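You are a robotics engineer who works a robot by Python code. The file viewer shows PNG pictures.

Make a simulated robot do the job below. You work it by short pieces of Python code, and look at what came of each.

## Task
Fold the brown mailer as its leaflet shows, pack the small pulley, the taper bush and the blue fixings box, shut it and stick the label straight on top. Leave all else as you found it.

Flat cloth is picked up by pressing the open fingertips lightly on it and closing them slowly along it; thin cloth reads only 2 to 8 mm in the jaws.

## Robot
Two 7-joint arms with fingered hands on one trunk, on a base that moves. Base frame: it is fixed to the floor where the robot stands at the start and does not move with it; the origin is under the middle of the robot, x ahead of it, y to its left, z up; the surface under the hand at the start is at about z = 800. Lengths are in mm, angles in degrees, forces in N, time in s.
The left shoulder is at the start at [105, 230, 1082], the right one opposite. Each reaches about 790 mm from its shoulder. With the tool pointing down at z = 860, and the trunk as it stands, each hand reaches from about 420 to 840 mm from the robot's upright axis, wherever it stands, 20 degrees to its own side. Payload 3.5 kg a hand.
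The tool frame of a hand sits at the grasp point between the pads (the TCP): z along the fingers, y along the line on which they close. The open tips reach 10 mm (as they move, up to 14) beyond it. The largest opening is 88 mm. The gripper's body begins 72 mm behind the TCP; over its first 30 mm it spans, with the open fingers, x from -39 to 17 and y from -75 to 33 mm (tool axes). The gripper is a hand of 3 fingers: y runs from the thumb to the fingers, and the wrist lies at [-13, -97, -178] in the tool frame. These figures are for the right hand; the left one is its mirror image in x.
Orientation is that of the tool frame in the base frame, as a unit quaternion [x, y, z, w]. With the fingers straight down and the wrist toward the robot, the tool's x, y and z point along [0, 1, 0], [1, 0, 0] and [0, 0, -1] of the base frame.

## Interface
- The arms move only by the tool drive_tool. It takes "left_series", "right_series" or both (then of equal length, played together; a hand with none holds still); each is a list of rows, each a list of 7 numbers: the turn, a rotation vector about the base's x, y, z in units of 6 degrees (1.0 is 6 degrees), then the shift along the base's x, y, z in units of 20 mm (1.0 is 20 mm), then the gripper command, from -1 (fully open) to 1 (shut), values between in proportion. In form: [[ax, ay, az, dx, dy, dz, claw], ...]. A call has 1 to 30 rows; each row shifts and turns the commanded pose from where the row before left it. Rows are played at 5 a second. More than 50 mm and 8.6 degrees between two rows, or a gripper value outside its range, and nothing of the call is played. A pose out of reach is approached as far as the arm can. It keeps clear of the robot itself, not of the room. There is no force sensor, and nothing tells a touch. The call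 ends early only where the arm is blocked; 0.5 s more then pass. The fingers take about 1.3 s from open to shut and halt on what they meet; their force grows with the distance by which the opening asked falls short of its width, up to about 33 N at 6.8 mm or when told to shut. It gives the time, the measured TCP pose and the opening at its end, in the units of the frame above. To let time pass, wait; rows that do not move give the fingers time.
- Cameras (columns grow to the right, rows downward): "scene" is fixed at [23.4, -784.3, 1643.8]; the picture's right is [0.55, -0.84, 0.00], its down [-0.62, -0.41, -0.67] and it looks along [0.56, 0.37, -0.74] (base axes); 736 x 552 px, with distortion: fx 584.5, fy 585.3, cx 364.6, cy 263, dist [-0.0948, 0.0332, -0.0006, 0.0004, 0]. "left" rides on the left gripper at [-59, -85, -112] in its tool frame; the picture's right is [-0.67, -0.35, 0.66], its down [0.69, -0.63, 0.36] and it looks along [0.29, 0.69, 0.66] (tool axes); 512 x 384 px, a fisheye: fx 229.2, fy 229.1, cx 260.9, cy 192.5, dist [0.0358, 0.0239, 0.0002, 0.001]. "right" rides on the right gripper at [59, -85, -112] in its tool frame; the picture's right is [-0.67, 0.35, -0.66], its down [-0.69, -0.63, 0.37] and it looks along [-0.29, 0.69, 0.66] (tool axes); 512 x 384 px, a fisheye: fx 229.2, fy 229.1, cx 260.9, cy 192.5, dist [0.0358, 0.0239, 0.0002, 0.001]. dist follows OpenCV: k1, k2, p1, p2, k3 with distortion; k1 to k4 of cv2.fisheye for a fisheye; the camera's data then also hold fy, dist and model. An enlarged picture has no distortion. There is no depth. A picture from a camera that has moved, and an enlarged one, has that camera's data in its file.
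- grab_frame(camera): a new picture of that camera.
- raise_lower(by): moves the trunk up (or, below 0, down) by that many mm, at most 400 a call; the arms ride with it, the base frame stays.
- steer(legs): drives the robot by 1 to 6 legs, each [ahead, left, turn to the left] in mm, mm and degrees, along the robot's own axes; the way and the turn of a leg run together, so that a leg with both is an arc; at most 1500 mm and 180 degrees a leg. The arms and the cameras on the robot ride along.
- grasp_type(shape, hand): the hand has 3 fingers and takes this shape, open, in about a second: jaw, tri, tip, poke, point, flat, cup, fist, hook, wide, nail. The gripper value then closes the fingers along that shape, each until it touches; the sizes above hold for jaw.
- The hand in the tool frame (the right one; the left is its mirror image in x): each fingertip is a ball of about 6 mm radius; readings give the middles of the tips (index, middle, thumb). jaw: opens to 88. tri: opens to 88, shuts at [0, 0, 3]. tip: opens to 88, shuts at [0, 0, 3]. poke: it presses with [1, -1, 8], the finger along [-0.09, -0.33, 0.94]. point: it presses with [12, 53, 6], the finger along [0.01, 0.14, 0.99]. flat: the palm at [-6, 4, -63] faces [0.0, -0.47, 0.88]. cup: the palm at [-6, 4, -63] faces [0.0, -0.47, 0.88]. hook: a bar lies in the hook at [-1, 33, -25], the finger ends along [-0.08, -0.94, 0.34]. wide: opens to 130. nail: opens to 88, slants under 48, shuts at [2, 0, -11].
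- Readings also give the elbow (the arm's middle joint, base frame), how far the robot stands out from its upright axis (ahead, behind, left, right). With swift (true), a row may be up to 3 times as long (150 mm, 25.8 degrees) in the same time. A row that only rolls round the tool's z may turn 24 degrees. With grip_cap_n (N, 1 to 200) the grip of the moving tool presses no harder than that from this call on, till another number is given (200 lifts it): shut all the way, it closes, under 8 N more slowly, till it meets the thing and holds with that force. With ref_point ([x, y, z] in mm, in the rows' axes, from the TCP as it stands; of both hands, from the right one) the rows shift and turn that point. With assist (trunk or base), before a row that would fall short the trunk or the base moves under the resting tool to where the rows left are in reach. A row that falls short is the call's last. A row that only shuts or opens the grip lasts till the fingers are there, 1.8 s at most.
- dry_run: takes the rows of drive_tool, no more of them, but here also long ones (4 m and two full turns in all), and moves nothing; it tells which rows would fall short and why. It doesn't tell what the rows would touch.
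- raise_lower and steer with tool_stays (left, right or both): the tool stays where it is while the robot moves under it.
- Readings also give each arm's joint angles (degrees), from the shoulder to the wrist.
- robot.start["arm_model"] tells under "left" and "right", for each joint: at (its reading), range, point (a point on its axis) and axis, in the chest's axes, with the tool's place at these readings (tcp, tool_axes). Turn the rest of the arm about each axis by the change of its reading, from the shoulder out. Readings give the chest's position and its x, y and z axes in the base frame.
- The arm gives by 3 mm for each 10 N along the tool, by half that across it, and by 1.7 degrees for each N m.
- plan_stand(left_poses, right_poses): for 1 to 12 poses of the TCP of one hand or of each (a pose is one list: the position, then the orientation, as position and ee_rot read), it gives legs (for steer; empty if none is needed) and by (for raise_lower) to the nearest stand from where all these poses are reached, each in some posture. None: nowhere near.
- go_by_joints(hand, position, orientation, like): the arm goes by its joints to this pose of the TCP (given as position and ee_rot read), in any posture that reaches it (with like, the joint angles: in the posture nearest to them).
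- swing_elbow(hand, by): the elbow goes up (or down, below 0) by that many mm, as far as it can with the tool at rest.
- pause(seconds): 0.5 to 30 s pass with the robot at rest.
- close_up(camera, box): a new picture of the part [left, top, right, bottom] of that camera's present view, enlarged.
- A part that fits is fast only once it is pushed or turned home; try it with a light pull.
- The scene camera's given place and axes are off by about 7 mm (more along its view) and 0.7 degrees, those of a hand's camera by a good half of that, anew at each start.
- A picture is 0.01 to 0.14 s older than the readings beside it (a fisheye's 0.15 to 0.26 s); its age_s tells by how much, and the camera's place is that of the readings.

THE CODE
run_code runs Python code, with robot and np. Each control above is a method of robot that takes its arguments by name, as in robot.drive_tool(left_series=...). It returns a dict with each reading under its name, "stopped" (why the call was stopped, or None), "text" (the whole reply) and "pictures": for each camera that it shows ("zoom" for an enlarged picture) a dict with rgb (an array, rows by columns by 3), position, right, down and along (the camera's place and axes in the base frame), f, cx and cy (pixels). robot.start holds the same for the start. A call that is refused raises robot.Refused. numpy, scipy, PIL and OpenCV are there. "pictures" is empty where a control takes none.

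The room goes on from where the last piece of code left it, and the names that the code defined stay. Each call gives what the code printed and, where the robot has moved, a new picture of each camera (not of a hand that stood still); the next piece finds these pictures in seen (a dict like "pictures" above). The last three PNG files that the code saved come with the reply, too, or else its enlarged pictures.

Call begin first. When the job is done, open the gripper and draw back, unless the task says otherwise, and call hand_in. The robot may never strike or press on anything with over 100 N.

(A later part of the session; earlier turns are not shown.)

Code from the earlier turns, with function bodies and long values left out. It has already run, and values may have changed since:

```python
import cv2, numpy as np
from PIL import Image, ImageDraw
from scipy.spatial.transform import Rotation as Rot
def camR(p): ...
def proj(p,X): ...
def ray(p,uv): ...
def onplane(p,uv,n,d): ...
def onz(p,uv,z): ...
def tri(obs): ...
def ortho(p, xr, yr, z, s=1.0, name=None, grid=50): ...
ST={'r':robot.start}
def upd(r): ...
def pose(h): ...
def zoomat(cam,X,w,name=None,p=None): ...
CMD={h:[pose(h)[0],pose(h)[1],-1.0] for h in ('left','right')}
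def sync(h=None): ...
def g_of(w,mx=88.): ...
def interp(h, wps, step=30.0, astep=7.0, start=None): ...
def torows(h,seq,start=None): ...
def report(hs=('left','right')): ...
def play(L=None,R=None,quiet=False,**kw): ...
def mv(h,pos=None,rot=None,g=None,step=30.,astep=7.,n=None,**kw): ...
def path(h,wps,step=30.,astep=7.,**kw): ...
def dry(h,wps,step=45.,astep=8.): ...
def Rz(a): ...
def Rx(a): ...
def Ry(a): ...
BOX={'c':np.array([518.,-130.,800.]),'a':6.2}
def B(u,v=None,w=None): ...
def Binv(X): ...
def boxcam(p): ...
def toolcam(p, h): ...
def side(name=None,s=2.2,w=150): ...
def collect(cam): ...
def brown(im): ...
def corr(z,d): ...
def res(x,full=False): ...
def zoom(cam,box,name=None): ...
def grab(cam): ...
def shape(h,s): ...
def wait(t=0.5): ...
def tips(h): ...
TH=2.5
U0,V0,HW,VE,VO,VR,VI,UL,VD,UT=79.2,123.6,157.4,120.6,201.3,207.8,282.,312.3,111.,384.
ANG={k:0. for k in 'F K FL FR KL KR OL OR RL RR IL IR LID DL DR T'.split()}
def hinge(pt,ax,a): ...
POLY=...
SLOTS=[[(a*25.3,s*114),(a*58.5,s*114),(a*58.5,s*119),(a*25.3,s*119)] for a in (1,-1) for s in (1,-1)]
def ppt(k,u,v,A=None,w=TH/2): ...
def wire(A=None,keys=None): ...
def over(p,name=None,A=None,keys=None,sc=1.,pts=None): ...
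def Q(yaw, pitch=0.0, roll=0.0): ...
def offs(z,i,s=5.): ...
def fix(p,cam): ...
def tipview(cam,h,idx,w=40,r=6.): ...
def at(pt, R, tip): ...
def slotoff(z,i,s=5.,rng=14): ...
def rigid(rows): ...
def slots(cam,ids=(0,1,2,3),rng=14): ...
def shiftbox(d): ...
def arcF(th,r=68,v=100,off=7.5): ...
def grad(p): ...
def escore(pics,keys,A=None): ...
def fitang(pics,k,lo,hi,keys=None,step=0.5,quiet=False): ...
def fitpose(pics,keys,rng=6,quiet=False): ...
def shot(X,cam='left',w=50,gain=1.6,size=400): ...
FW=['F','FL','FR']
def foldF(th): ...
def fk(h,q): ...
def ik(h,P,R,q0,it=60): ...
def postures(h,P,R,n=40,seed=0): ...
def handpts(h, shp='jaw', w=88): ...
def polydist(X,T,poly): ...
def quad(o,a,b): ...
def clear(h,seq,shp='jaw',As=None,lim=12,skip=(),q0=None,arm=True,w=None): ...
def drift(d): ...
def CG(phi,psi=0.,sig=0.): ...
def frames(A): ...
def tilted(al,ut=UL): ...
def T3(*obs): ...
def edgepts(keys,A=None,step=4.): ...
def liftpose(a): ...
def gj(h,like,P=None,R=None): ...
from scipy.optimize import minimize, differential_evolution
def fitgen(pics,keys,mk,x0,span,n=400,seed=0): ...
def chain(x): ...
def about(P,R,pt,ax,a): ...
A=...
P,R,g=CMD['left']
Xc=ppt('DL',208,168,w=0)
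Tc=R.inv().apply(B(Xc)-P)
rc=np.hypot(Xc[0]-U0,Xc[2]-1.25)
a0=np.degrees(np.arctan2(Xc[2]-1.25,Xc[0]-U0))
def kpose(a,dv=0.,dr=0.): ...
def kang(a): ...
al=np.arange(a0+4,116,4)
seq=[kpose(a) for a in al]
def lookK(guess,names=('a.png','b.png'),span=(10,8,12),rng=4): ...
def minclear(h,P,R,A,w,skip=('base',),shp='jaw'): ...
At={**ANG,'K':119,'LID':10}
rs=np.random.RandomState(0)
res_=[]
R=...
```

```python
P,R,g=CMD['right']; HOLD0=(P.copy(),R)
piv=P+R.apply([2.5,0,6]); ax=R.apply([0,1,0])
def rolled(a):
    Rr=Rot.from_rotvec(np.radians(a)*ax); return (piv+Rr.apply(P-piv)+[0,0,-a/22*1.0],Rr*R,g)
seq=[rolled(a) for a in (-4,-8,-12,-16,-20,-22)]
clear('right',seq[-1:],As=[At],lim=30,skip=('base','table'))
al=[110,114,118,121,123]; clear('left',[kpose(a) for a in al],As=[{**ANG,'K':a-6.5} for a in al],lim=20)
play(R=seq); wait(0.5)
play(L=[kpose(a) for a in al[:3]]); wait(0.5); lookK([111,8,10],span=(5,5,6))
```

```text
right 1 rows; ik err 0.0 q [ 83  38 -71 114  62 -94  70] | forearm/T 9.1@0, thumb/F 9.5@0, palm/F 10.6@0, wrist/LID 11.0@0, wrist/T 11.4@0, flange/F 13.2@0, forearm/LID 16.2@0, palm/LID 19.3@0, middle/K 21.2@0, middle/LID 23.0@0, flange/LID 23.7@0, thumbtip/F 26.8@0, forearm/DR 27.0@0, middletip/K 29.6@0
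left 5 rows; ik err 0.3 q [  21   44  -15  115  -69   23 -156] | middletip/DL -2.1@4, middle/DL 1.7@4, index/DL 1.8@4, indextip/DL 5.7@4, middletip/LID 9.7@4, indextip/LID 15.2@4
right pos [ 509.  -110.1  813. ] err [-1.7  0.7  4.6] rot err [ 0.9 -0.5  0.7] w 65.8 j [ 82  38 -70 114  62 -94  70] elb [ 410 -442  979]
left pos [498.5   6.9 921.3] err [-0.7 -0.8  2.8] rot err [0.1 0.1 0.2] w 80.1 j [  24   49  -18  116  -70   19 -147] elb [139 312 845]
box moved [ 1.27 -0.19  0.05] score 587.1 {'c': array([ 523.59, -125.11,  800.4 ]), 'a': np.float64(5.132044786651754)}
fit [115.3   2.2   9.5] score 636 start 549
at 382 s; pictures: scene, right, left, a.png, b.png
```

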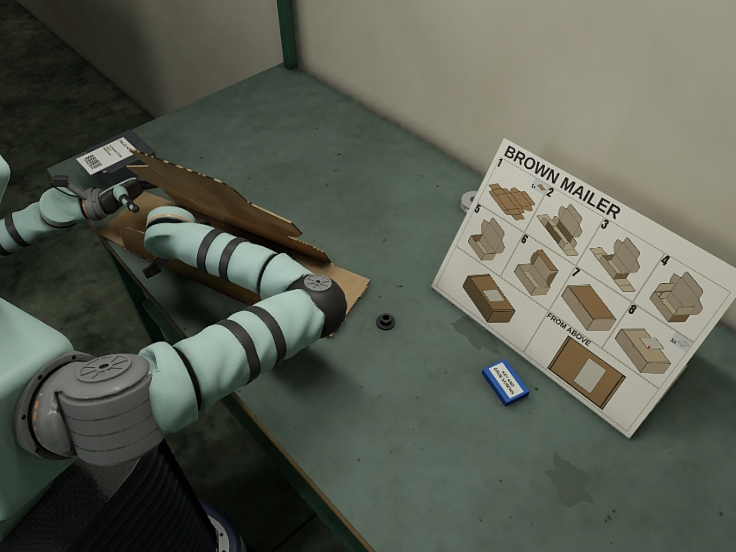

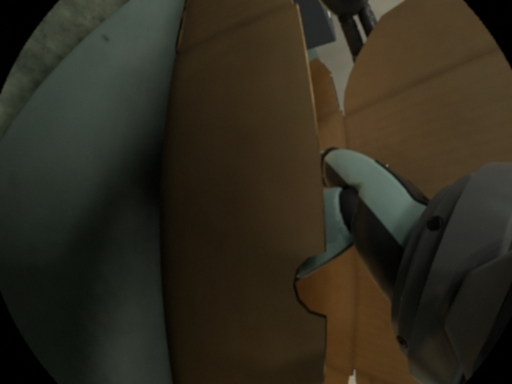

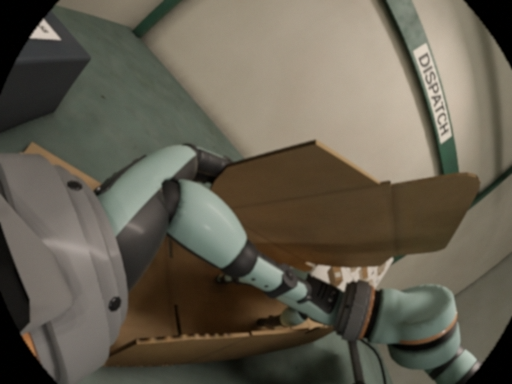

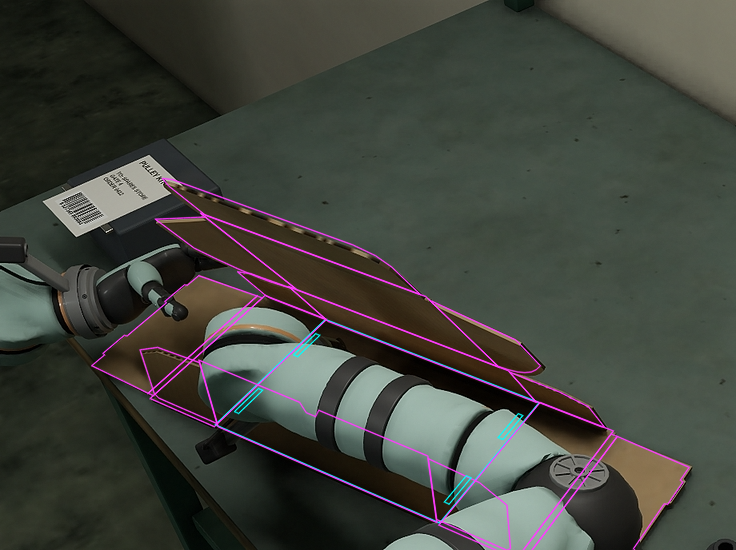

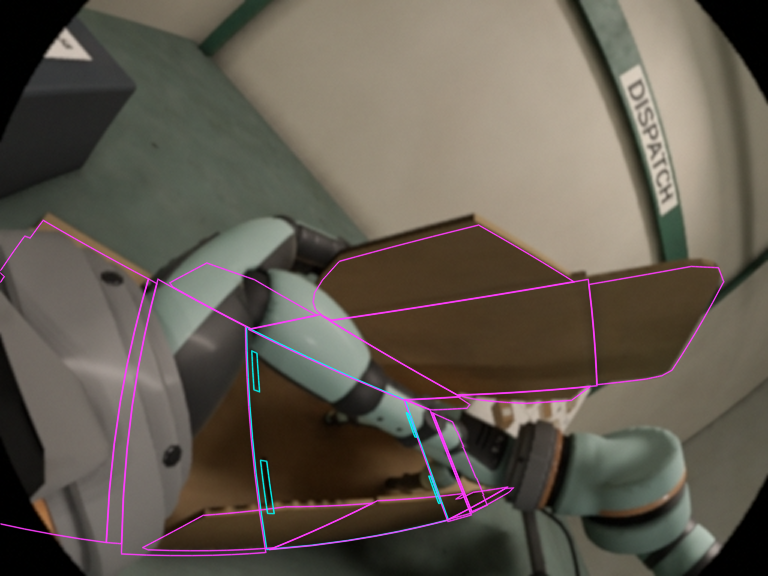

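```python
play(L=[kpose(a) for a in np.arange(114,71,-6)]); wait(2)
def wire(A=None,keys=None):
    T=frames(A or ANG); out=[]
    for k,P in list(POLY.items())+[('base',s) for s in SLOTS]:
        if keys and k not in keys: continue
        P=np.array(P+[P[0]],float); Q_=np.vstack([np.linspace(P[i],P[i+1],8) for i in range(len(P)-1)])
        out.append((k,B((T[k]@np.c_[Q_,np.full(len(Q_),TH if k=='base' else TH/2),np.ones(len(Q_))].T).T[:,:3])))
    return out
lookK([85,0,0],span=(8,5,6))
z=zoomat('scene',B(79,-150,40),70); fitang([z],'K',75,100,['K','KR']); over(z,'c.png',keys=['base','K','KR','OR','LID','DR']);
```

```text
left pos [604.1  16.9 945.4] err [-1.  -0.1  3.2] rot err [-0.3 -0.1  0.3] w 82.3 j [  57   65  -44  100  -70   22 -103] elb [243 335 972]
box moved [-1.53 -2.95  0.5 ] score 473.2 {'c': array([ 522.33, -128.19,  800.4 ]), 'a': np.float64(5.635978809128818)}
fit [82.5  4.4  4.1] score 701 start 621
K 87.0 score 33.8 median 13.7
at 388 s; pictures: scene, left, a.png, b.png, c.png
```

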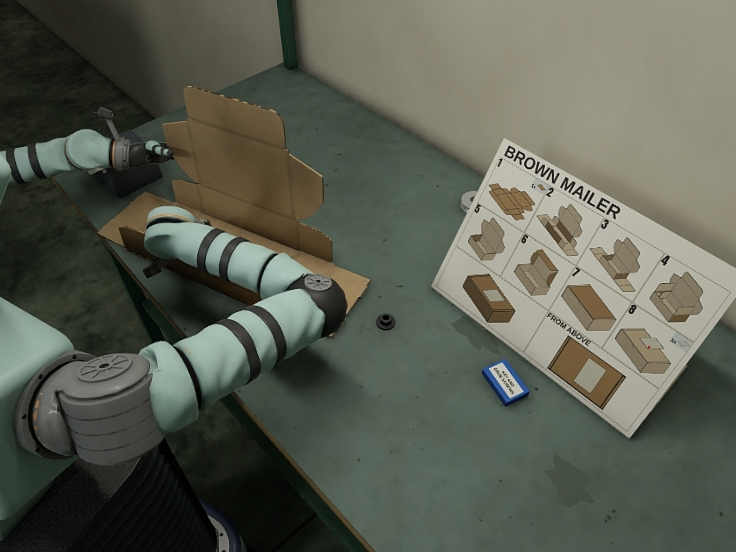

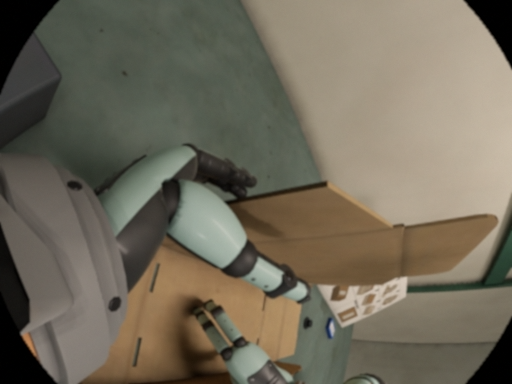

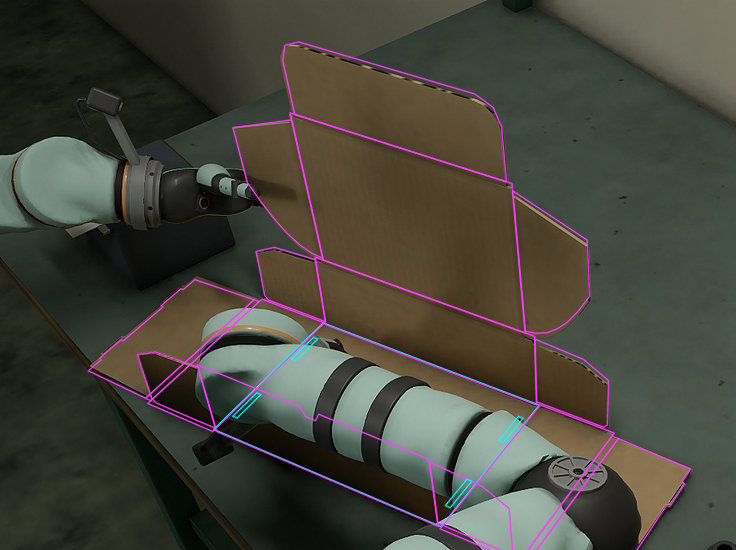

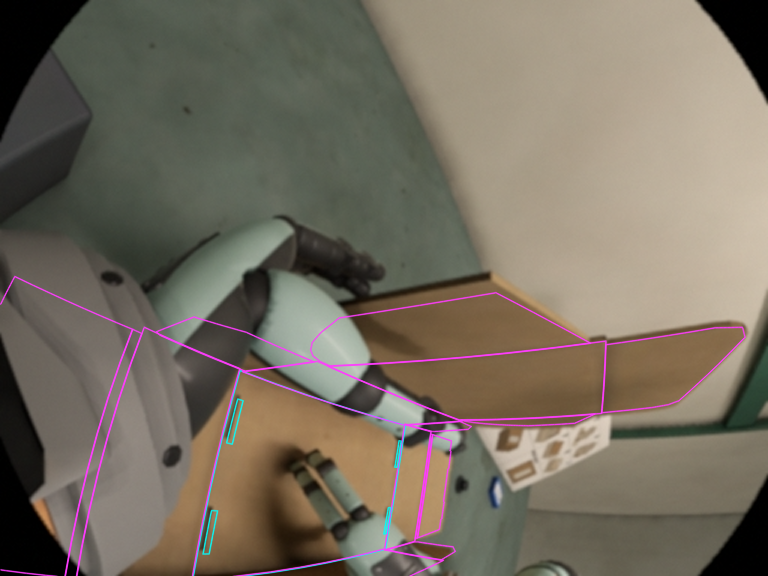

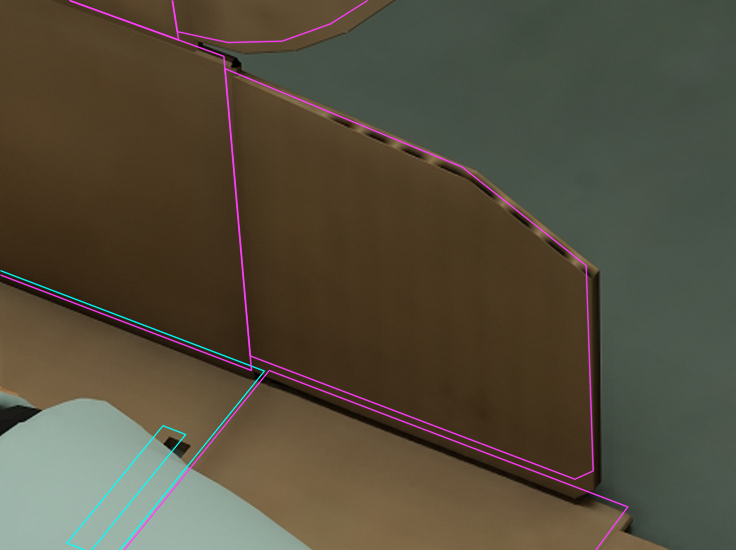

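```python
def scenepose(rng=3,keys=('slots','IL','IR','OL','OR'),w=330):
    zs=zoomat('scene',B(40,10,90),w); fitpose([zs],list(keys),rng=rng); return zs
zs=scenepose()
ANG.update(LID=0,DL=0); fitang([zs],'K',78,95,['K','KL','KR','LID','T','DR'])
play(L=[kpose(a) for a in list(np.arange(80,121,5))+[122.5]],quiet=True); wait(0.5)
play(L=[kpose(a) for a in np.arange(114,75,-6)],quiet=True); wait(2)
zs=scenepose(); fitang([zs],'K',78,98,['K','KL','KR','LID','T','DR']); over(zs,'a.png')
z=zoomat('scene',B(79,-150,40),70); over(z,'c.png',keys=['base','K','KR','OR','LID','DR']);
```

```text
box moved [ 0.24  2.6  -0.77] score 159.8 {'c': array([ 522.31, -125.58,  800.4 ]), 'a': np.float64(4.869881823821968)}
K 86.0 score 247.9 median 137.8
box moved [0.54 0.68 0.02] score 158.6 {'c': array([ 522.79, -124.85,  800.4 ]), 'a': np.float64(4.888281325507186)}
K 91.0 score 220.4 median 97.6
at 398 s; pictures: scene, left, a.png, c.png
```

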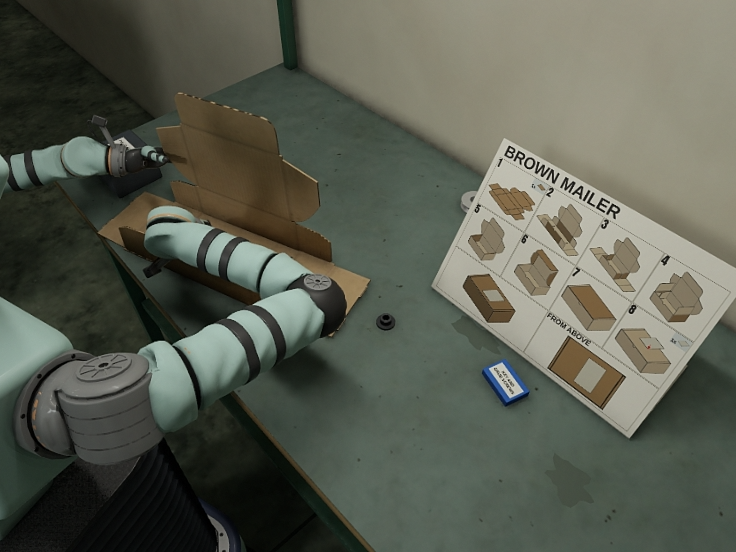

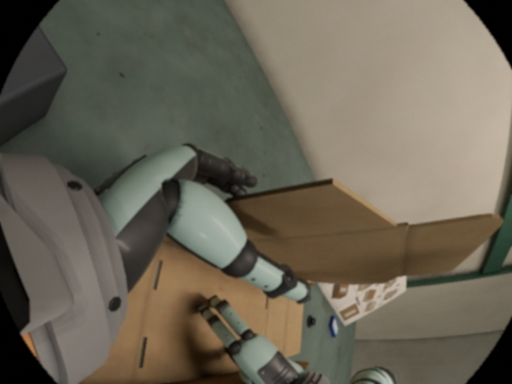

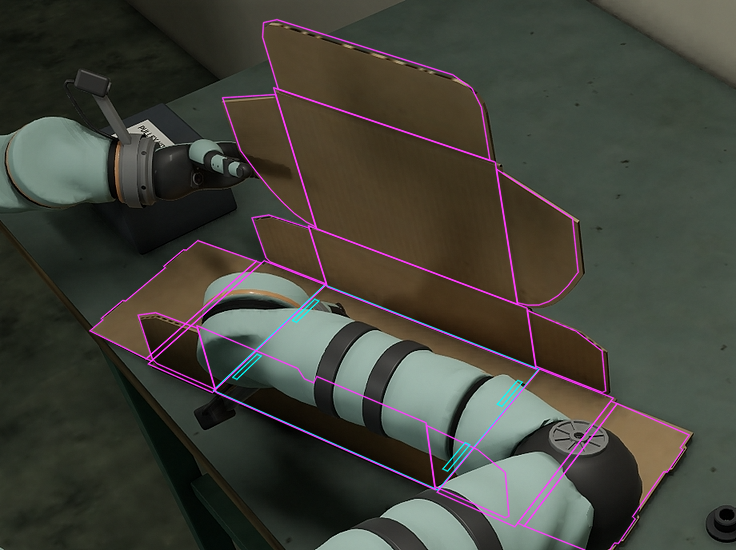

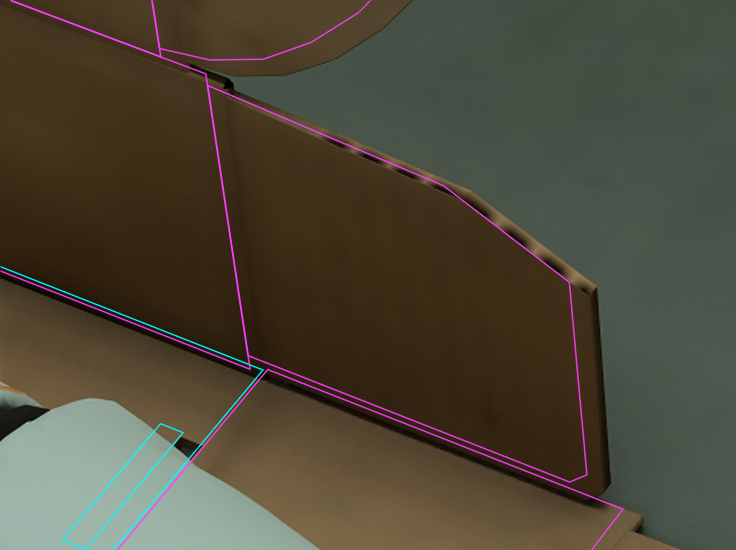

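```python
ANG['K']=90.
P,R,g=CMD['left']
path('left',[(P+Rz(BOX['a']).apply([0,75,10]),R),(B(30,320,230),R)])
play(R=[rolled(a) for a in (-18,-14,-10,-6,-3,0)])
def jsim(h,P,R,like,shp='jaw',lim=60):
    q1,e=ik(h,P,R,like); q0=np.array(ST['r'][h+'_joint angles']); seq=[]
    for t in np.linspace(0,1,25):
        p,M,_,_=fk(h,q0+(q1-q0)*t); seq.append((p,Rot.from_matrix(M),-1))
    pts=Binv(np.array([s[0] for s in seq])); print('to',np.round(q1).astype(int),round(e,1),'tcp range',pts.min(0).round(0),pts.max(0).round(0)); clear(h,seq,shp,arm=False,lim=lim); return q1
Pt,Rt=B(-90,300,220),Q(-55)
q1=jsim('left',Pt,Rt,[99,69,-58,115,112,-80,40])
```

```text
left pos [ 525.6  197.  1030. ] err [ 0.2  0.5 -0.4] rot err [-0.  -0.1 -0.2] w 80.8 j [  26   80   -2   98  -49   51 -136] elb [ 125  388 1001]
Traceback (most recent call last):
  File "code58", line 4, in <module>
    play(R=[rolled(a) for a in (-18,-14,-10,-6,-3,0)])
    ~~~~^^^^^^^^^^^^^^^^^^^^^^^^^^^^^^^^^^^^^^^^^^^^^^
Refused: row 1 steps farther than a row can; nothing moved
at 403 s; pictures: scene, left
```

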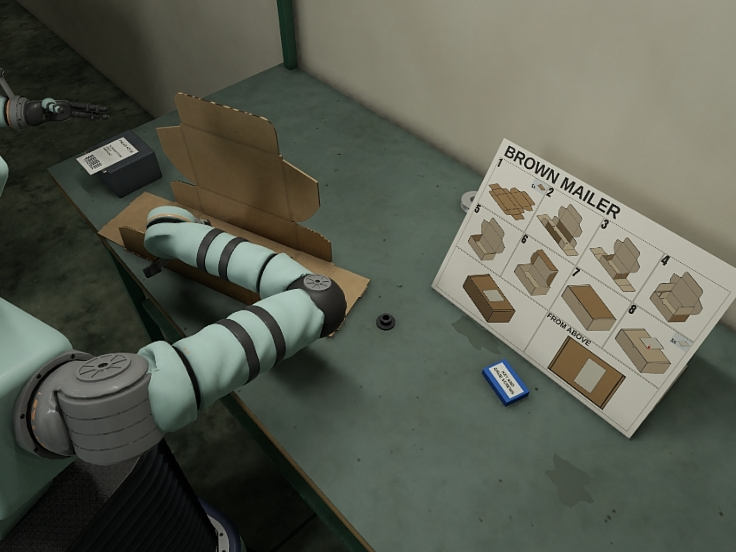

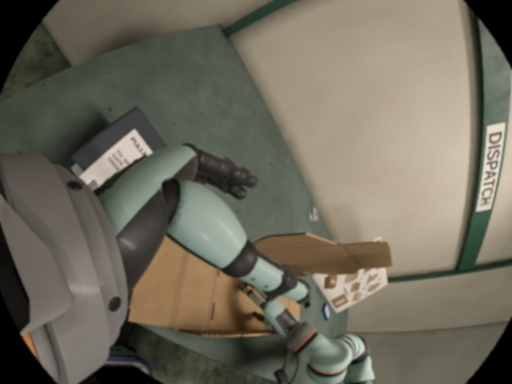

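```python
del rolled
path('right',[(HOLD0[0],HOLD0[1],None,6)])
def jsim(h,P,R,like,shp='jaw',lim=60):
    q1,e=ik(h,P,R,like); q0=np.array(ST['r'][h+'_joint angles']); seq=[]
    for t in np.linspace(0,1,25):
        p,M,_,_=fk(h,q0+(q1-q0)*t); seq.append((p,Rot.from_matrix(M),-1))
    pts=Binv(np.array([s[0] for s in seq])); print('to',np.round(q1).astype(int),round(e,1),'tcp range',pts.min(0).round(0),pts.max(0).round(0)); clear(h,seq,shp,arm=False,lim=lim); return q1
Pt,Rt=B(-60,330,230),Q(-55)
q1=jsim('left',Pt,Rt,[99,69,-58,115,112,-80,40])
```

```text
right pos [ 514.2 -112.2  811.8] err [1.6 0.1 4.9] rot err [ 0.3 -0.6 -0.2] w 67.0 j [ 77  43 -62 109  74 -75  58] elb [ 397 -474  973]
to [ 80 106 -48 111 148 -78  -4] 0.1 tcp range [-60. 318. 228.] [133. 399. 373.]
left 25 rows; ik err 0 q [  26   80   -2   98  -49   51 -136] |
at 407 s; pictures: scene, right
```

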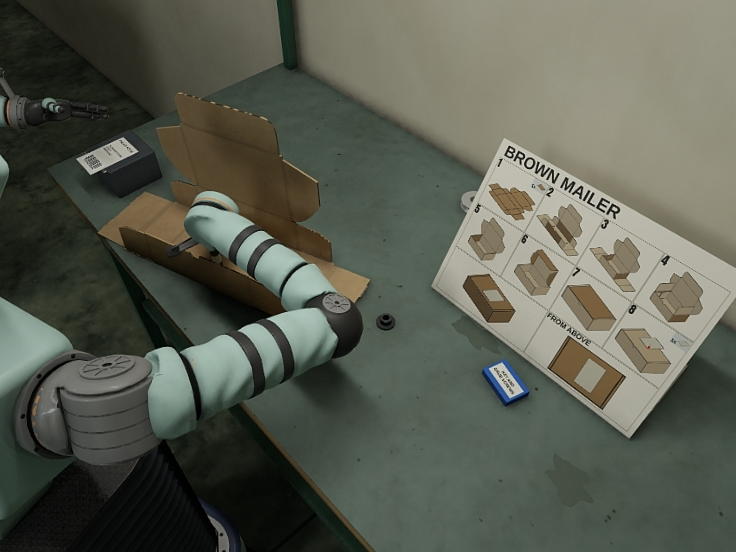

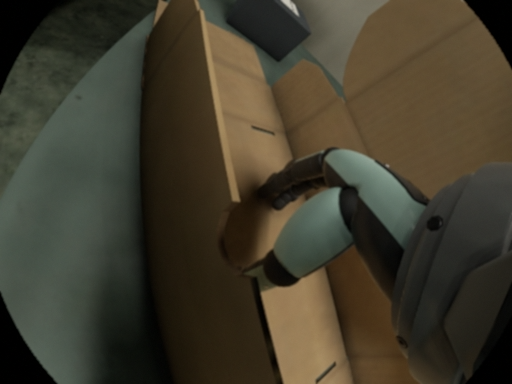

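```python
q1=jsim('left',Pt,Rt,[110,95,-90,111,115,-65,20]); gj('left',q1,Pt,Rt)
wps=[(B(-25,255,110),Q(-88))]; seq=interp('left',wps); clear('left',seq,lim=40); play(L=seq); wait(0.6)
def fitview(pics,keys,names,span=3.,pspan=3.,keep=False,n=150,seed=0):
    c0=BOX['c'].copy(); a0=BOX['a']; rs=np.random.RandomState(seed)
    def mk(x):
        BOX['c']=c0+Rz(a0).apply([x[0],x[1],x[3]*.3]); BOX['a']=a0+x[2]/3; return {**ANG,**{k:x[4+i] for i,k in enumerate(names)}}
    f=lambda x:-escore(pics,keys,mk(x))+0.3*x[3]**2
    x0=np.r_[0,0,0,0,[ANG[k] for k in names]]; sp=np.r_[[pspan]*4,np.ones(len(names))*span]
    c=sorted([(f(x),tuple(x)) for x in [x0]+list(x0+sp*rs.uniform(-1,1,(n,len(x0))))])[:4]
    best=min([minimize(f,np.array(k[1]),method='Nelder-Mead',options={'xatol':.1,'fatol':.1,'adaptive':True,'initial_simplex':np.array(k[1])+np.vstack([np.zeros(len(x0)),np.diag(sp/3)])}) for k in c],key=lambda r:r.fun)
    A=mk(best.x); print('view fit: shift',np.round([best.x[0],best.x[1],best.x[3]*.3],1),'turn',round(best.x[2]/3,2),{k:round(float(A[k]),1) for k in names},'score',round(-best.fun))
    ims=[over(p,A=A,sc=1.5 if p['rgb'].shape[1]<600 else 1) for p in pics]
    if keep: BOX['c'][2]=c0[2]; ANG.update(A)
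    else: BOX['c']=c0; BOX['a']=a0
    return A,ims
def save(im,name): Image.fromarray(im).save(name)
z=zoomat('left',B(0,140,30),200)
A,ims=fitview([z],['slots','OL','IL','F','FL','K','KL'],['F','K']); save(ims[0],'a.png')
```

```text
to [114 107 -84 112 148 -75  -7] 0.0 tcp range [-60. 304. 229.] [141. 375. 373.]
left 25 rows; ik err 0 q [  26   80   -2   98  -49   51 -136] | 
None
left pos [ 434.9  198.4 1031.6] err [ 0.  -0.4  1.2] rot err [ 0.   0.  -0.2] w 80.8 j [101 108 -70 112 149 -76  -6] elb [ 114  373 1160]
left 5 rows; ik err 0.0 q [ 91  85 -75 102 150 -73 -39] | 
left pos [475.1 128.9 908.5] err [-1.1  1.8 -1.9] rot err [-0.2  0.1 -0.1] w 80.8 j [ 89  86 -72 103 150 -73 -39] elb [ 218  359 1116]
view fit: shift [ 1.  -1.3 -0.1] turn 0.14 {'F': 93.5, 'K': 92.9} score 264
at 415 s; pictures: scene, left, a.png
```

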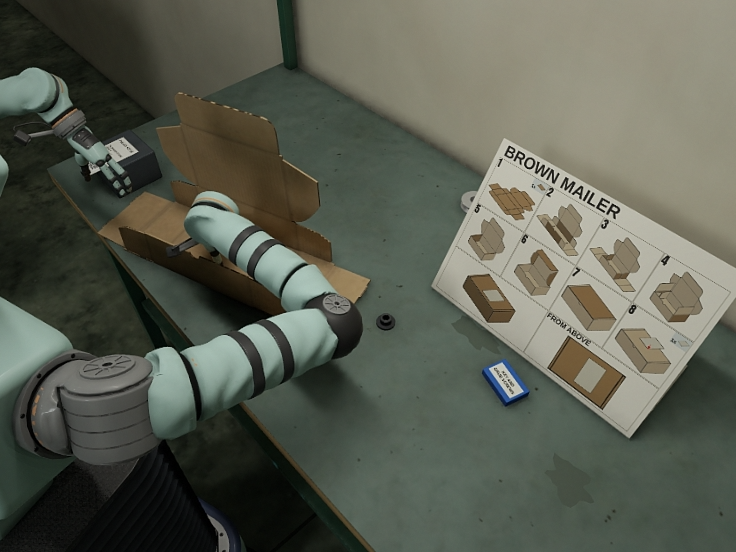

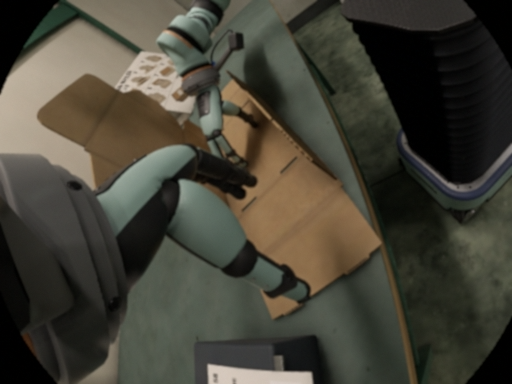

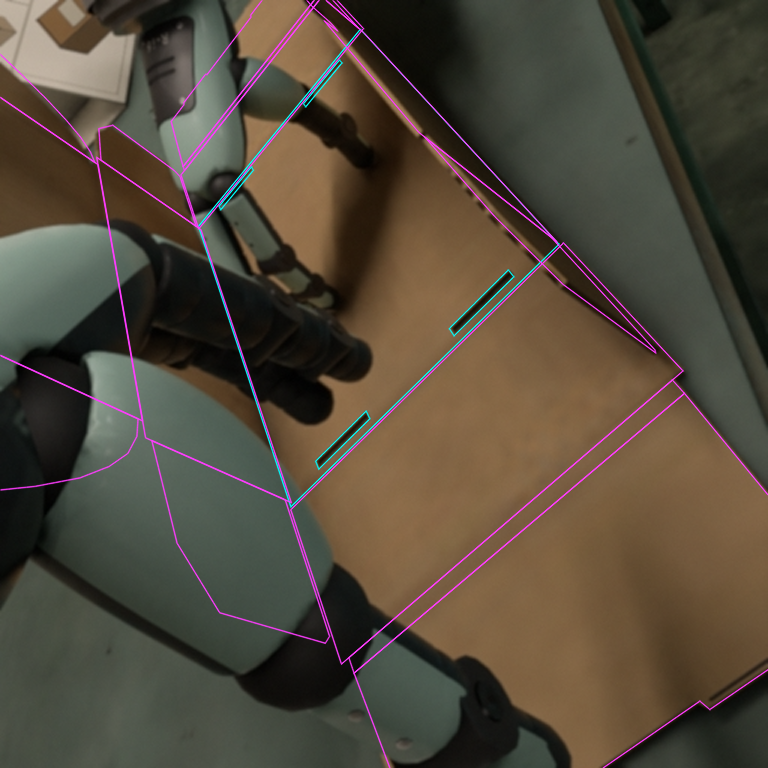

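```python
ANG['F']=94.; ANG['K']=90.; VIEWL=(B(-25,255,110),Q(-88))
BOX['c']=B(0.5,-1.5,0)
TJI={'left':np.array([-5,49,2.5]),'right':np.array([5,49,2.5])}
def fin(th,off=7.5,r=66,v=95): 
    t=np.radians(th); return [-U0-r*np.cos(t)+off*np.sin(t), v, TH/2+r*np.sin(t)+off*np.cos(t)]
RF=Q(-35)
def unbend(th):
    a=at(fin(94,16,100),RF,TJI['left']); b=at(fin(94,16),RF,TJI['left'])
    path('left',[(a,RF),(b,RF)],step=20,quiet=True)
    path('left',[(at(fin(t),RF,TJI['left']),RF) for t in list(np.arange(92,th,-5))+[th]],quiet=True); wait(0.5)
    z=zoomat('left',B(-90,60,50),230); sv=ANG['F']; fitang([z,zoomat('scene',B(-80,120,40),110)],'F',th-8,th+14,FW); ANG['F']=sv
    path('left',[(at(fin(t),RF,TJI['left']),RF) for t in np.arange(th+6,95,6)]+[(b,RF),(a,RF),VIEWL],quiet=True); wait(1.)
    z=zoomat('left',B(-40,140,30),150); A,ims=fitview([z],['slots','OL','IL','F','FL'],['F'],span=6,pspan=2); ANG['F']=A['F']; save(ims[0],'a.png')
wps=[(at(fin(94,16,100),RF,TJI['left']),RF),(at(fin(94,16),RF,TJI['left']),RF),(at(fin(65),RF,TJI['left']),RF)]
print(dry('left',wps)); clear('left',interp('left',wps[:2]),lim=20)
unbend(68)
```

```text
left hand would fall short: row 9 (row 9: joint 4 at its end (1 is at the shoulder); short by 21.0 mm and 0.0 degrees; another posture of the arm reaches the last pose; with assist the robot looks for a place from which the rows are in reach)
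left fingertips at the last pose, as now bent (base frame): [[416.0, -40.0, 865.0], [424.0, -27.0, 864.0], [333.0, 14.0, 866.0]]
left 10 rows; ik err 0.3 q [ 99  74 -86 139  73 -66  85] | index/F 6.2@9, indextip/F 7.0@9, middletip/F 17.4@9, middle/F 19.1@9
STOPPED None | ['left hand out of reach, approached as far as the arm can: row 5 (row 5: joint 4 at its end (1 is at the shoulder); short by 4.0 mm and 0.0 degrees)', "left joints allow a turn about the tool's z of: [130.0, 0.0]"]
left pos [388.5 -10.6 870.4] err [9.7 0.4 2.2] rot err [-0.2  0.1  0.1] w 80.9 j [  46   39  -22  144   95 -132   84] elb [246 259 860]
F 75.0 score 174.6 median 112.3
view fit: shift [-0.7 -2.  -0.1] turn -0.47 {'F': 87.1} score 211
at 429 s; pictures: scene, a.png
```

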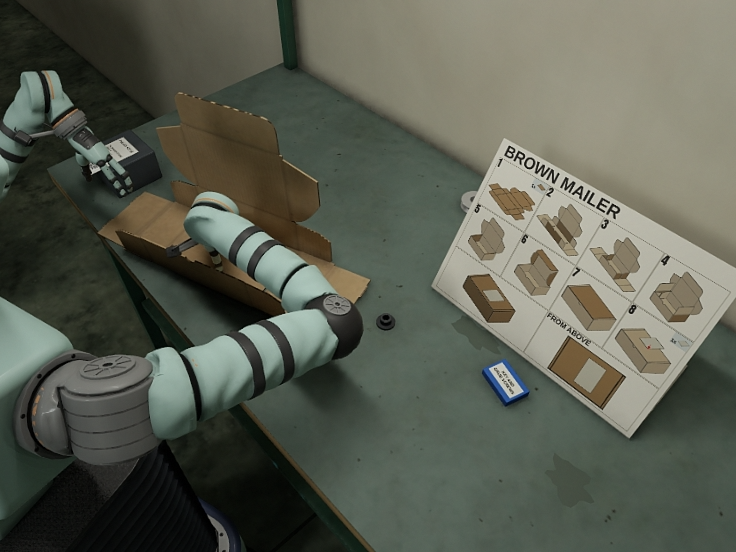

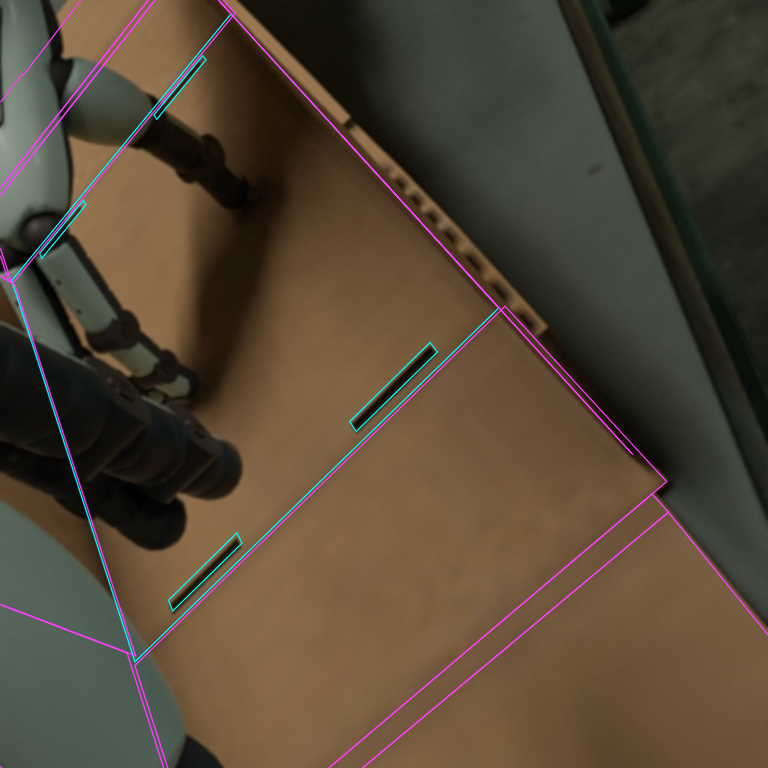

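```python
LINES={'F^':('F',[(-HW,-VE),(-HW,-12)],[(-HW,12),(-HW,VE)]),'K^':('K',[(HW,-VE),(HW,-VD)],[(HW,VD),(HW,VE)])}
for s,n in ((1,'L'),(-1,'R')):
    e=[(154.5,VE),(151.5,170),(138.5,195),(90,195)]
    LINES['F'+n+'^']=('F'+n,[(-a,s*b) for a,b in e]); LINES['K'+n+'^']=('K'+n,[(a,s*b) for a,b in e])
def edgepts(keys,A=None,step=4.):
    T=frames(A or ANG); P0=[];P1=[]
    for k in keys:
        if k in LINES: M=T[LINES[k][0]]; polys=LINES[k][1:]
        else: M=T['base' if k=='slots' else k]; polys=[p+[p[0]] for p in (SLOTS if k=='slots' else [POLY[k]])]
        for P in polys:
            P=np.array(P,float)
            for i in range(len(P)-1):
                L=np.linalg.norm(P[i+1]-P[i]); n=max(2,int(L/(step/2 if k in LINES else step))); t=(np.arange(n)+.5)/n; Qp=P[i]+np.outer(t,P[i+1]-P[i]); d=(P[i+1]-P[i])/L
                ww=np.full(n,TH) if k=='slots' else np.where(np.arange(n)%2,TH,0.)
                for arr,q in ((P0,Qp),(P1,Qp+d)): arr.append((M@np.c_[q,ww,np.ones(n)].T).T[:,:3])
    return B(np.vstack(P0)),B(np.vstack(P1))
def measF(lo=78,hi=100):
    z=zoomat('left',B(-40,140,30),150); c0=BOX['c'].copy(); a0=BOX['a']
    fitpose([z],['slots','OL','IL'],rng=3); fitang([z],'F',lo,hi,['F^','FL^','FR^']); over(z,'a.png',sc=1.5)
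measF()
mv('right',CMD['right'][0]+[0,0,30],quiet=True)
wps=[(B(22,-45,36),Q(72)),(B(22,-45,6.5),Q(72))]
clear('right',interp('right',wps),lim=30,skip=('base','table')); clear('right',[(wps[1][0],wps[1][1],g_of(68))],As=[{**ANG,'F':118}],lim=30,skip=('base','table'))
```

```text
box moved [0.24 0.5  0.16] score 90.1 {'c': array([ 523.61, -125.79,  800.4 ]), 'a': np.float64(5.051902112747287)}
F 85.0 score 83.8 median 28.5
right 5 rows; ik err 0.2 q [ 73  49 -56  95 103 -68   1] | middle/K 24.5@4, middle/LID 25.5@3, middletip/K 26.7@3, wrist/DR 26.7@4, wrist/LID 26.9@3, palm/LID 27.4@4, palm/K 27.4@4, forearm/DR 28.8@4
right 1 rows; ik err 0.0 q [ 74  49 -57  95 103 -67   1] | middle/K 24.5@0, middletip/K 26.7@0, wrist/DR 26.7@0, wrist/LID 26.9@0, palm/K 27.4@0, palm/LID 27.4@0, forearm/DR 28.8@0
at 434 s; pictures: scene, right, a.png
```

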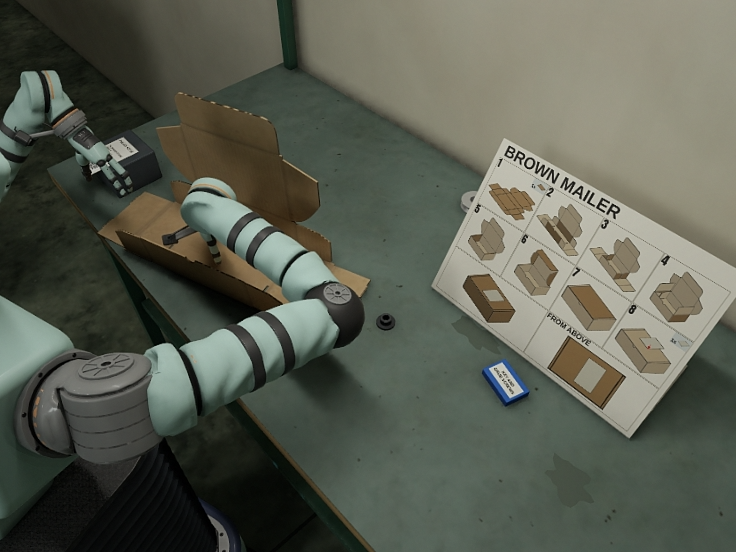

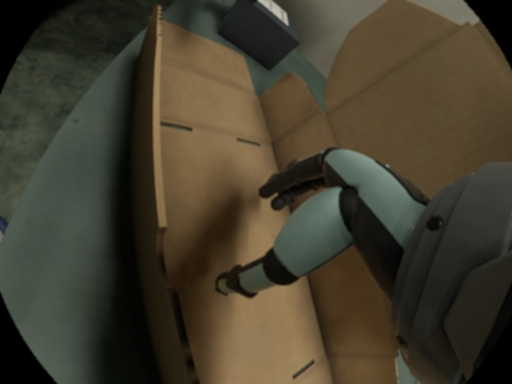

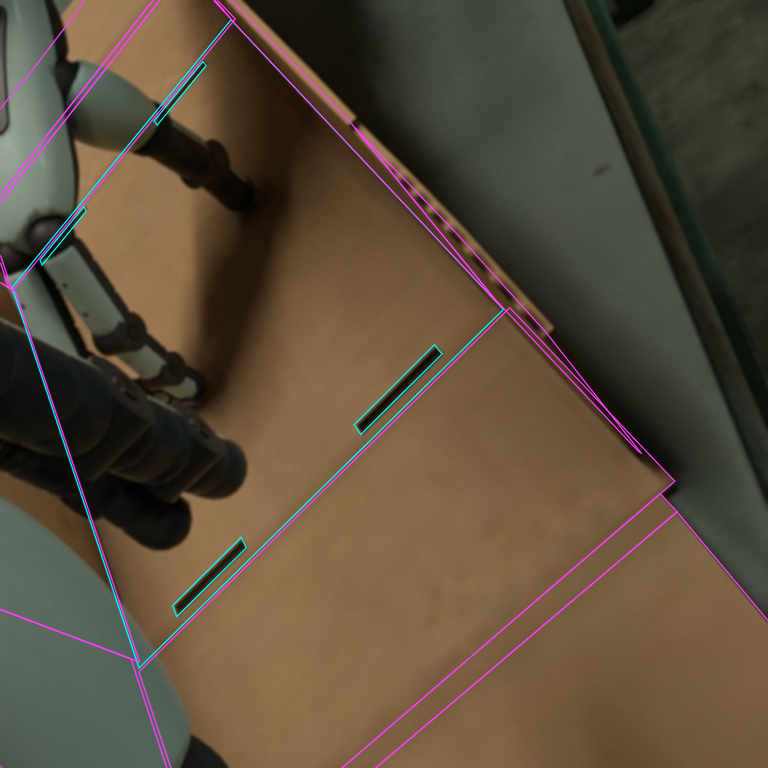

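```python
path('right',wps[:1],quiet=True); mv('right',wps[1][0],step=10)
shape('left','point'); wait(0.5); print(ST['r']['left_fingertips'])
TP={'left':np.array([-11.4,53.5,1.]),'right':np.array([11.4,53.5,1.])}
RP=Q(-62,20)
def pushF(th,go=True):
    f=lambda t,off=7.5,r=64:(at(arcF(t,r,92,off),RP,TP['left']),RP)
    w1=[f(84,22,115),f(84,22)]+[f(t) for t in list(np.arange(86,th,6))+[th]]
    if not go: print(dry('left',w1)); clear('left',interp('left',w1[:3]),'point',lim=20); clear('left',[f(th)+(-1,)],'point',As=[{**ANG,'F':th}],lim=20); return
    path('left',w1[:2],step=25,quiet=True); path('left',w1[2:],quiet=True); wait(0.5)
    path('left',[f(t) for t in np.arange(th-7,84,-7)]+[f(84,22),f(84,22,115),VIEWL],quiet=True); wait(1.); measF()
pushF(112,False)
```

```text
right pos [ 549.  -166.3  812.2] err [-0.5  2.4  5.3] rot err [ 0.2 -0.1  0.2] w 67.7 j [ 74  48 -55  96 103 -68   2] elb [ 384 -506  980]
[[-11.3, 48.5, 1.8], [8.8, -6.3, -47.7], [-14.6, 26.5, -22.4]]
every row is in reach
left fingertips at the last pose, as now bent (base frame): [[451.0, -36.0, 860.0], [430.0, 33.0, 889.0], [431.0, -13.0, 875.0]]
left 9 rows; ik err 0.4 q [  24   13    7  135   98 -119   15] | index/F -1.4@8, indextip/F -1.1@8, middle/FL 2.0@8, middle/F 10.8@8, middletip/FL 11.3@8, index/FL 12.3@8, indextip/FL 16.3@8, thumbtip/F 16.5@8, thumbtip/FL 16.6@8
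left 1 rows; ik err 0.0 q [  29   11    9  129   97 -120   12] | indextip/F 0.4@0, index/F 5.0@0, middle/FL 8.6@0, middle/F 15.5@0, middletip/FL 16.8@0, index/FL 17.1@0, indextip/FL 18.9@0
at 441 s; pictures: scene, right, left
```

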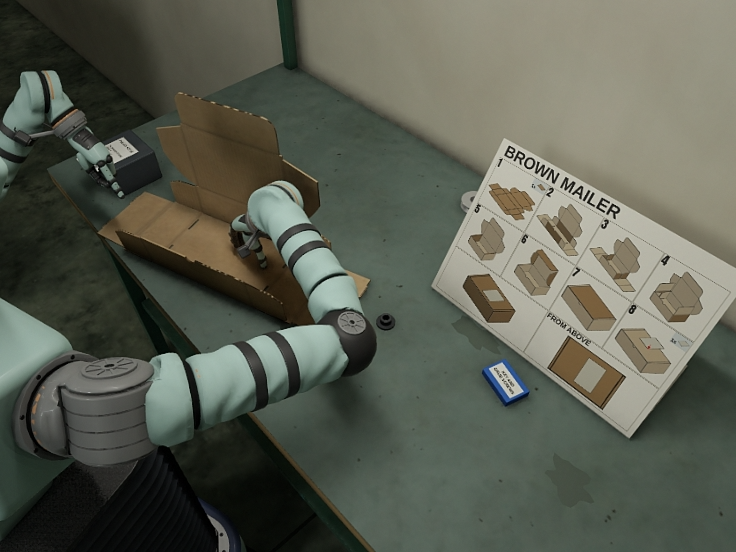

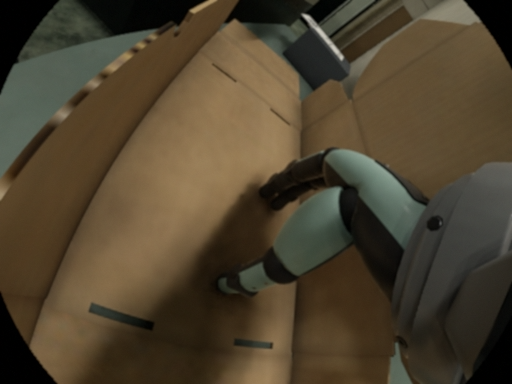

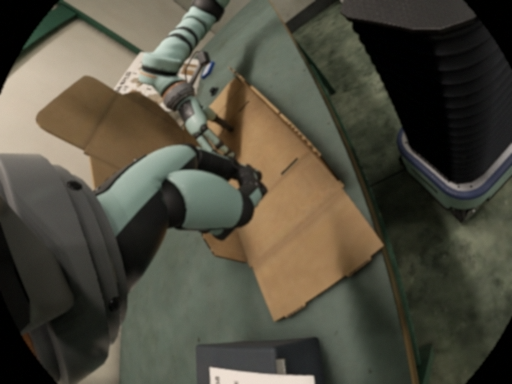

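```python
TP['left']=np.array([-11.3,50,1.5])
pushF(108); report()
```

```text
box moved [-1.2  -2.09 -0.39] score 84.2 {'c': array([ 522.6 , -127.97,  800.4 ]), 'a': np.float64(4.664284722845701)}
F 95.5 score 90.9 median 48.7
left pos [475.9 124.8 909.6] err [-0.3 -2.3 -0.8] rot err [-0.1 -0.1  0.2] w 0.0 j [  52   47   -1  101  141 -135    8] elb [258 291 913]
right pos [ 549.  -167.8  813. ] err [-0.5  0.9  6.1] rot err [ 0.6 -0.4  0.2] w 67.8 j [ 73  48 -55  96 103 -68   1] elb [ 380 -508  974]
at 450 s; pictures: scene, a.png
```

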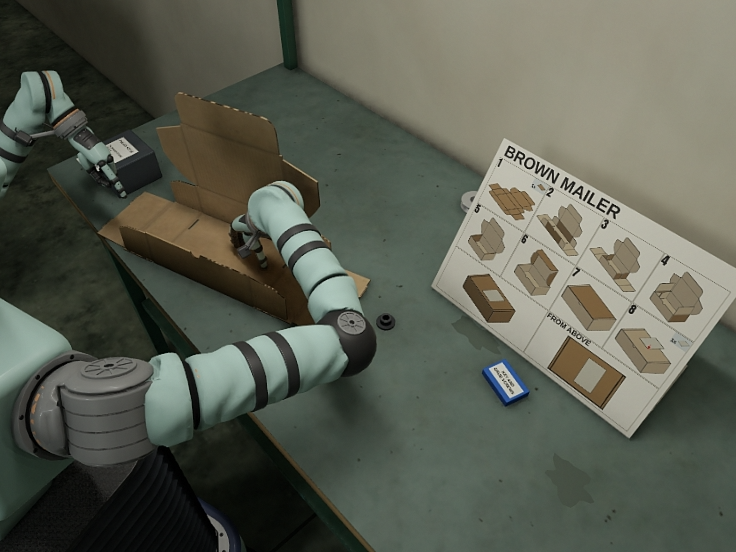

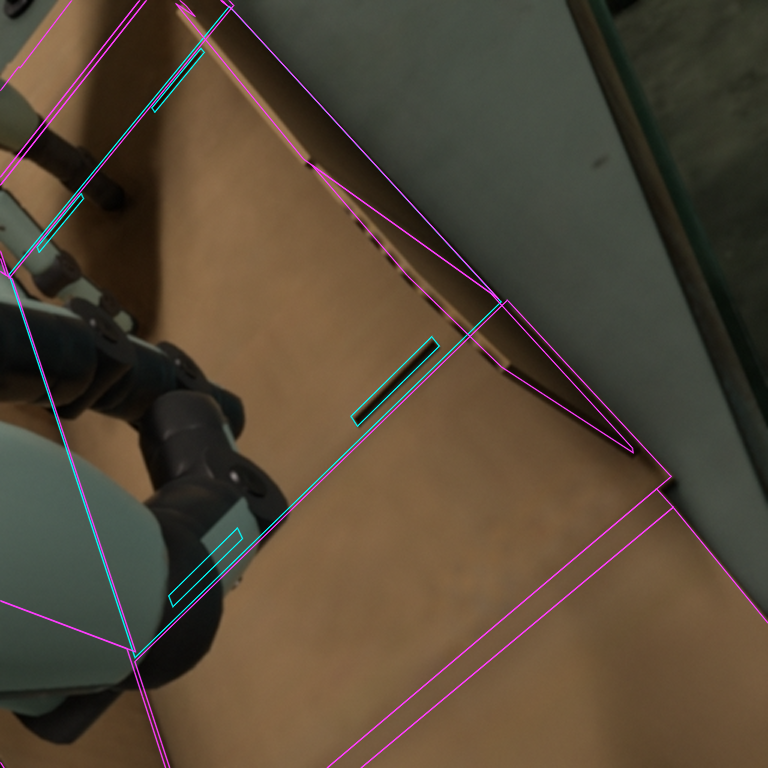

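```python
SG={'left':1,'right':-1}
def earpose(h,wall,al,r=55,off=7.5,w=45,pit=15,yaw=90):
    s=SG[h]; d=-1 if wall=='F' else 1; a=np.radians(al)
    pt=[d*U0-d*r*np.sin(a)+d*off*np.cos(a), s*(VE+r*np.cos(a)+off*np.sin(a)), w]; R=Q(-s*yaw,pit)
    return (at(pt,R,TP[h]),R,-1.)
def earplan(h,wall,amax,yaw=90):
    k=wall+('L' if h=='left' else 'R'); al=list(np.arange(0,amax,8))+[amax]
    pre=[earpose(h,wall,0,r=95,off=22,w=110,yaw=yaw),earpose(h,wall,0,r=90,off=22,yaw=yaw),earpose(h,wall,0,off=20,yaw=yaw)]
    return k,al,pre,[earpose(h,wall,a,yaw=yaw) for a in al]
ANG['F']=94
for wall,yaw in (('F',80),('K',90)):
    k,al,pre,arc=earplan('left',wall,116,yaw)
    q=clear('left',interp('left',pre),'point',lim=20); clear('left',arc,'point',As=[{**ANG,k:a} for a in al],lim=20,q0=q); print(dry('left',pre+arc[::3]).split('\nleft fingertips')[0])
```

```text
left 8 rows; ik err 0.0 q [  27   29   14  119  128 -128    2] | index/FL 14.7@7, indextip/FL 15.0@7, middle/FL 15.9@7
left 16 rows; ik err 0.2 q [  41   18    7  105  113 -127    0] | indextip/FL -3.3@15, index/FL -0.5@15, middle/FL 13.0@0, thumbtip/FL 14.4@0
every row is in reach
left 10 rows; ik err 0.5 q [  69   26   11   47  114 -131  -33] | thumb/disptop -1.0@7, thumb/dispside 0.8@7, thumbtip/KL 11.3@9, middletip/disptop 11.9@7, indextip/KL 12.8@9, index/KL 13.0@9, middletip/dispside 13.5@7, middle/disptop 17.5@7, middle/dispside 18.0@7
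left 16 rows; ik err 0.5 q [  54   20    6   81  118 -130  -14] | indextip/KL -2.5@12, index/KL 0.1@15, thumbtip/KL 2.9@0, palm/DL 16.9@15
every row is in reach
at 450 s; pictures: scene
```

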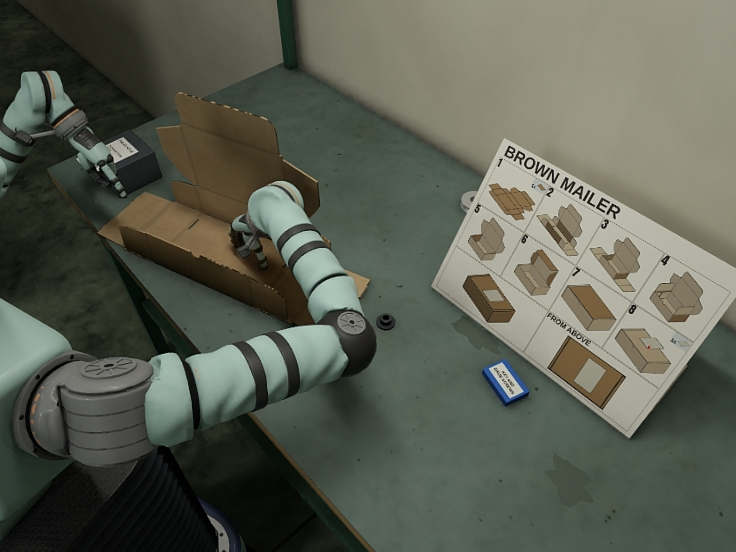

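```python
k,al,pre,arc=earplan('left','F',116,80)
path('left',pre,step=20,quiet=True); play(L=arc); wait(0.5)
z=zoomat('scene',B(-50,110,40),110); fitang([z,grab('right'),grab('left')],'FL',95,130,['FL^']); over(z,'a.png')
play(L=[earpose('left','F',a,yaw=80) for a in (108,100,92,84,76)],quiet=True)
P,R,g=CMD['left']; path('left',[(P+[0,25,50],R),VIEWL],quiet=True); wait(1)
z=zoomat('left',B(-40,120,40),150); pr=zoomat('right',B(-40,120,40),140)
fitpose([z],['slots','OL','IL'],rng=2); fitang([z],'F',80,100,['F^']); fitang([z,pr],'FL',70,110,['FL^']); over(z,'b.png',sc=1.5); over(pr,'c.png',sc=1.5);
```

```text
left pos [487.6  29.  838.1] err [1.2 6.3 4.2] rot err [-0.7 -0.5  0.2] w 80.6 j [  41   18    9  106  115 -129    1] elb [235 177 808]
FL 102.5 score 20.1 median 14.1
box moved [-1.99  2.77 -0.66] score 15.9 {'c': array([ 520.39, -125.37,  800.4 ]), 'a': np.float64(4.00088731488364)}
F 92.5 score 44.5 median 15.0
FL 80.5 score 12.5 median 7.0
at 461 s; pictures: scene, right, left, a.png, b.png, c.png
```

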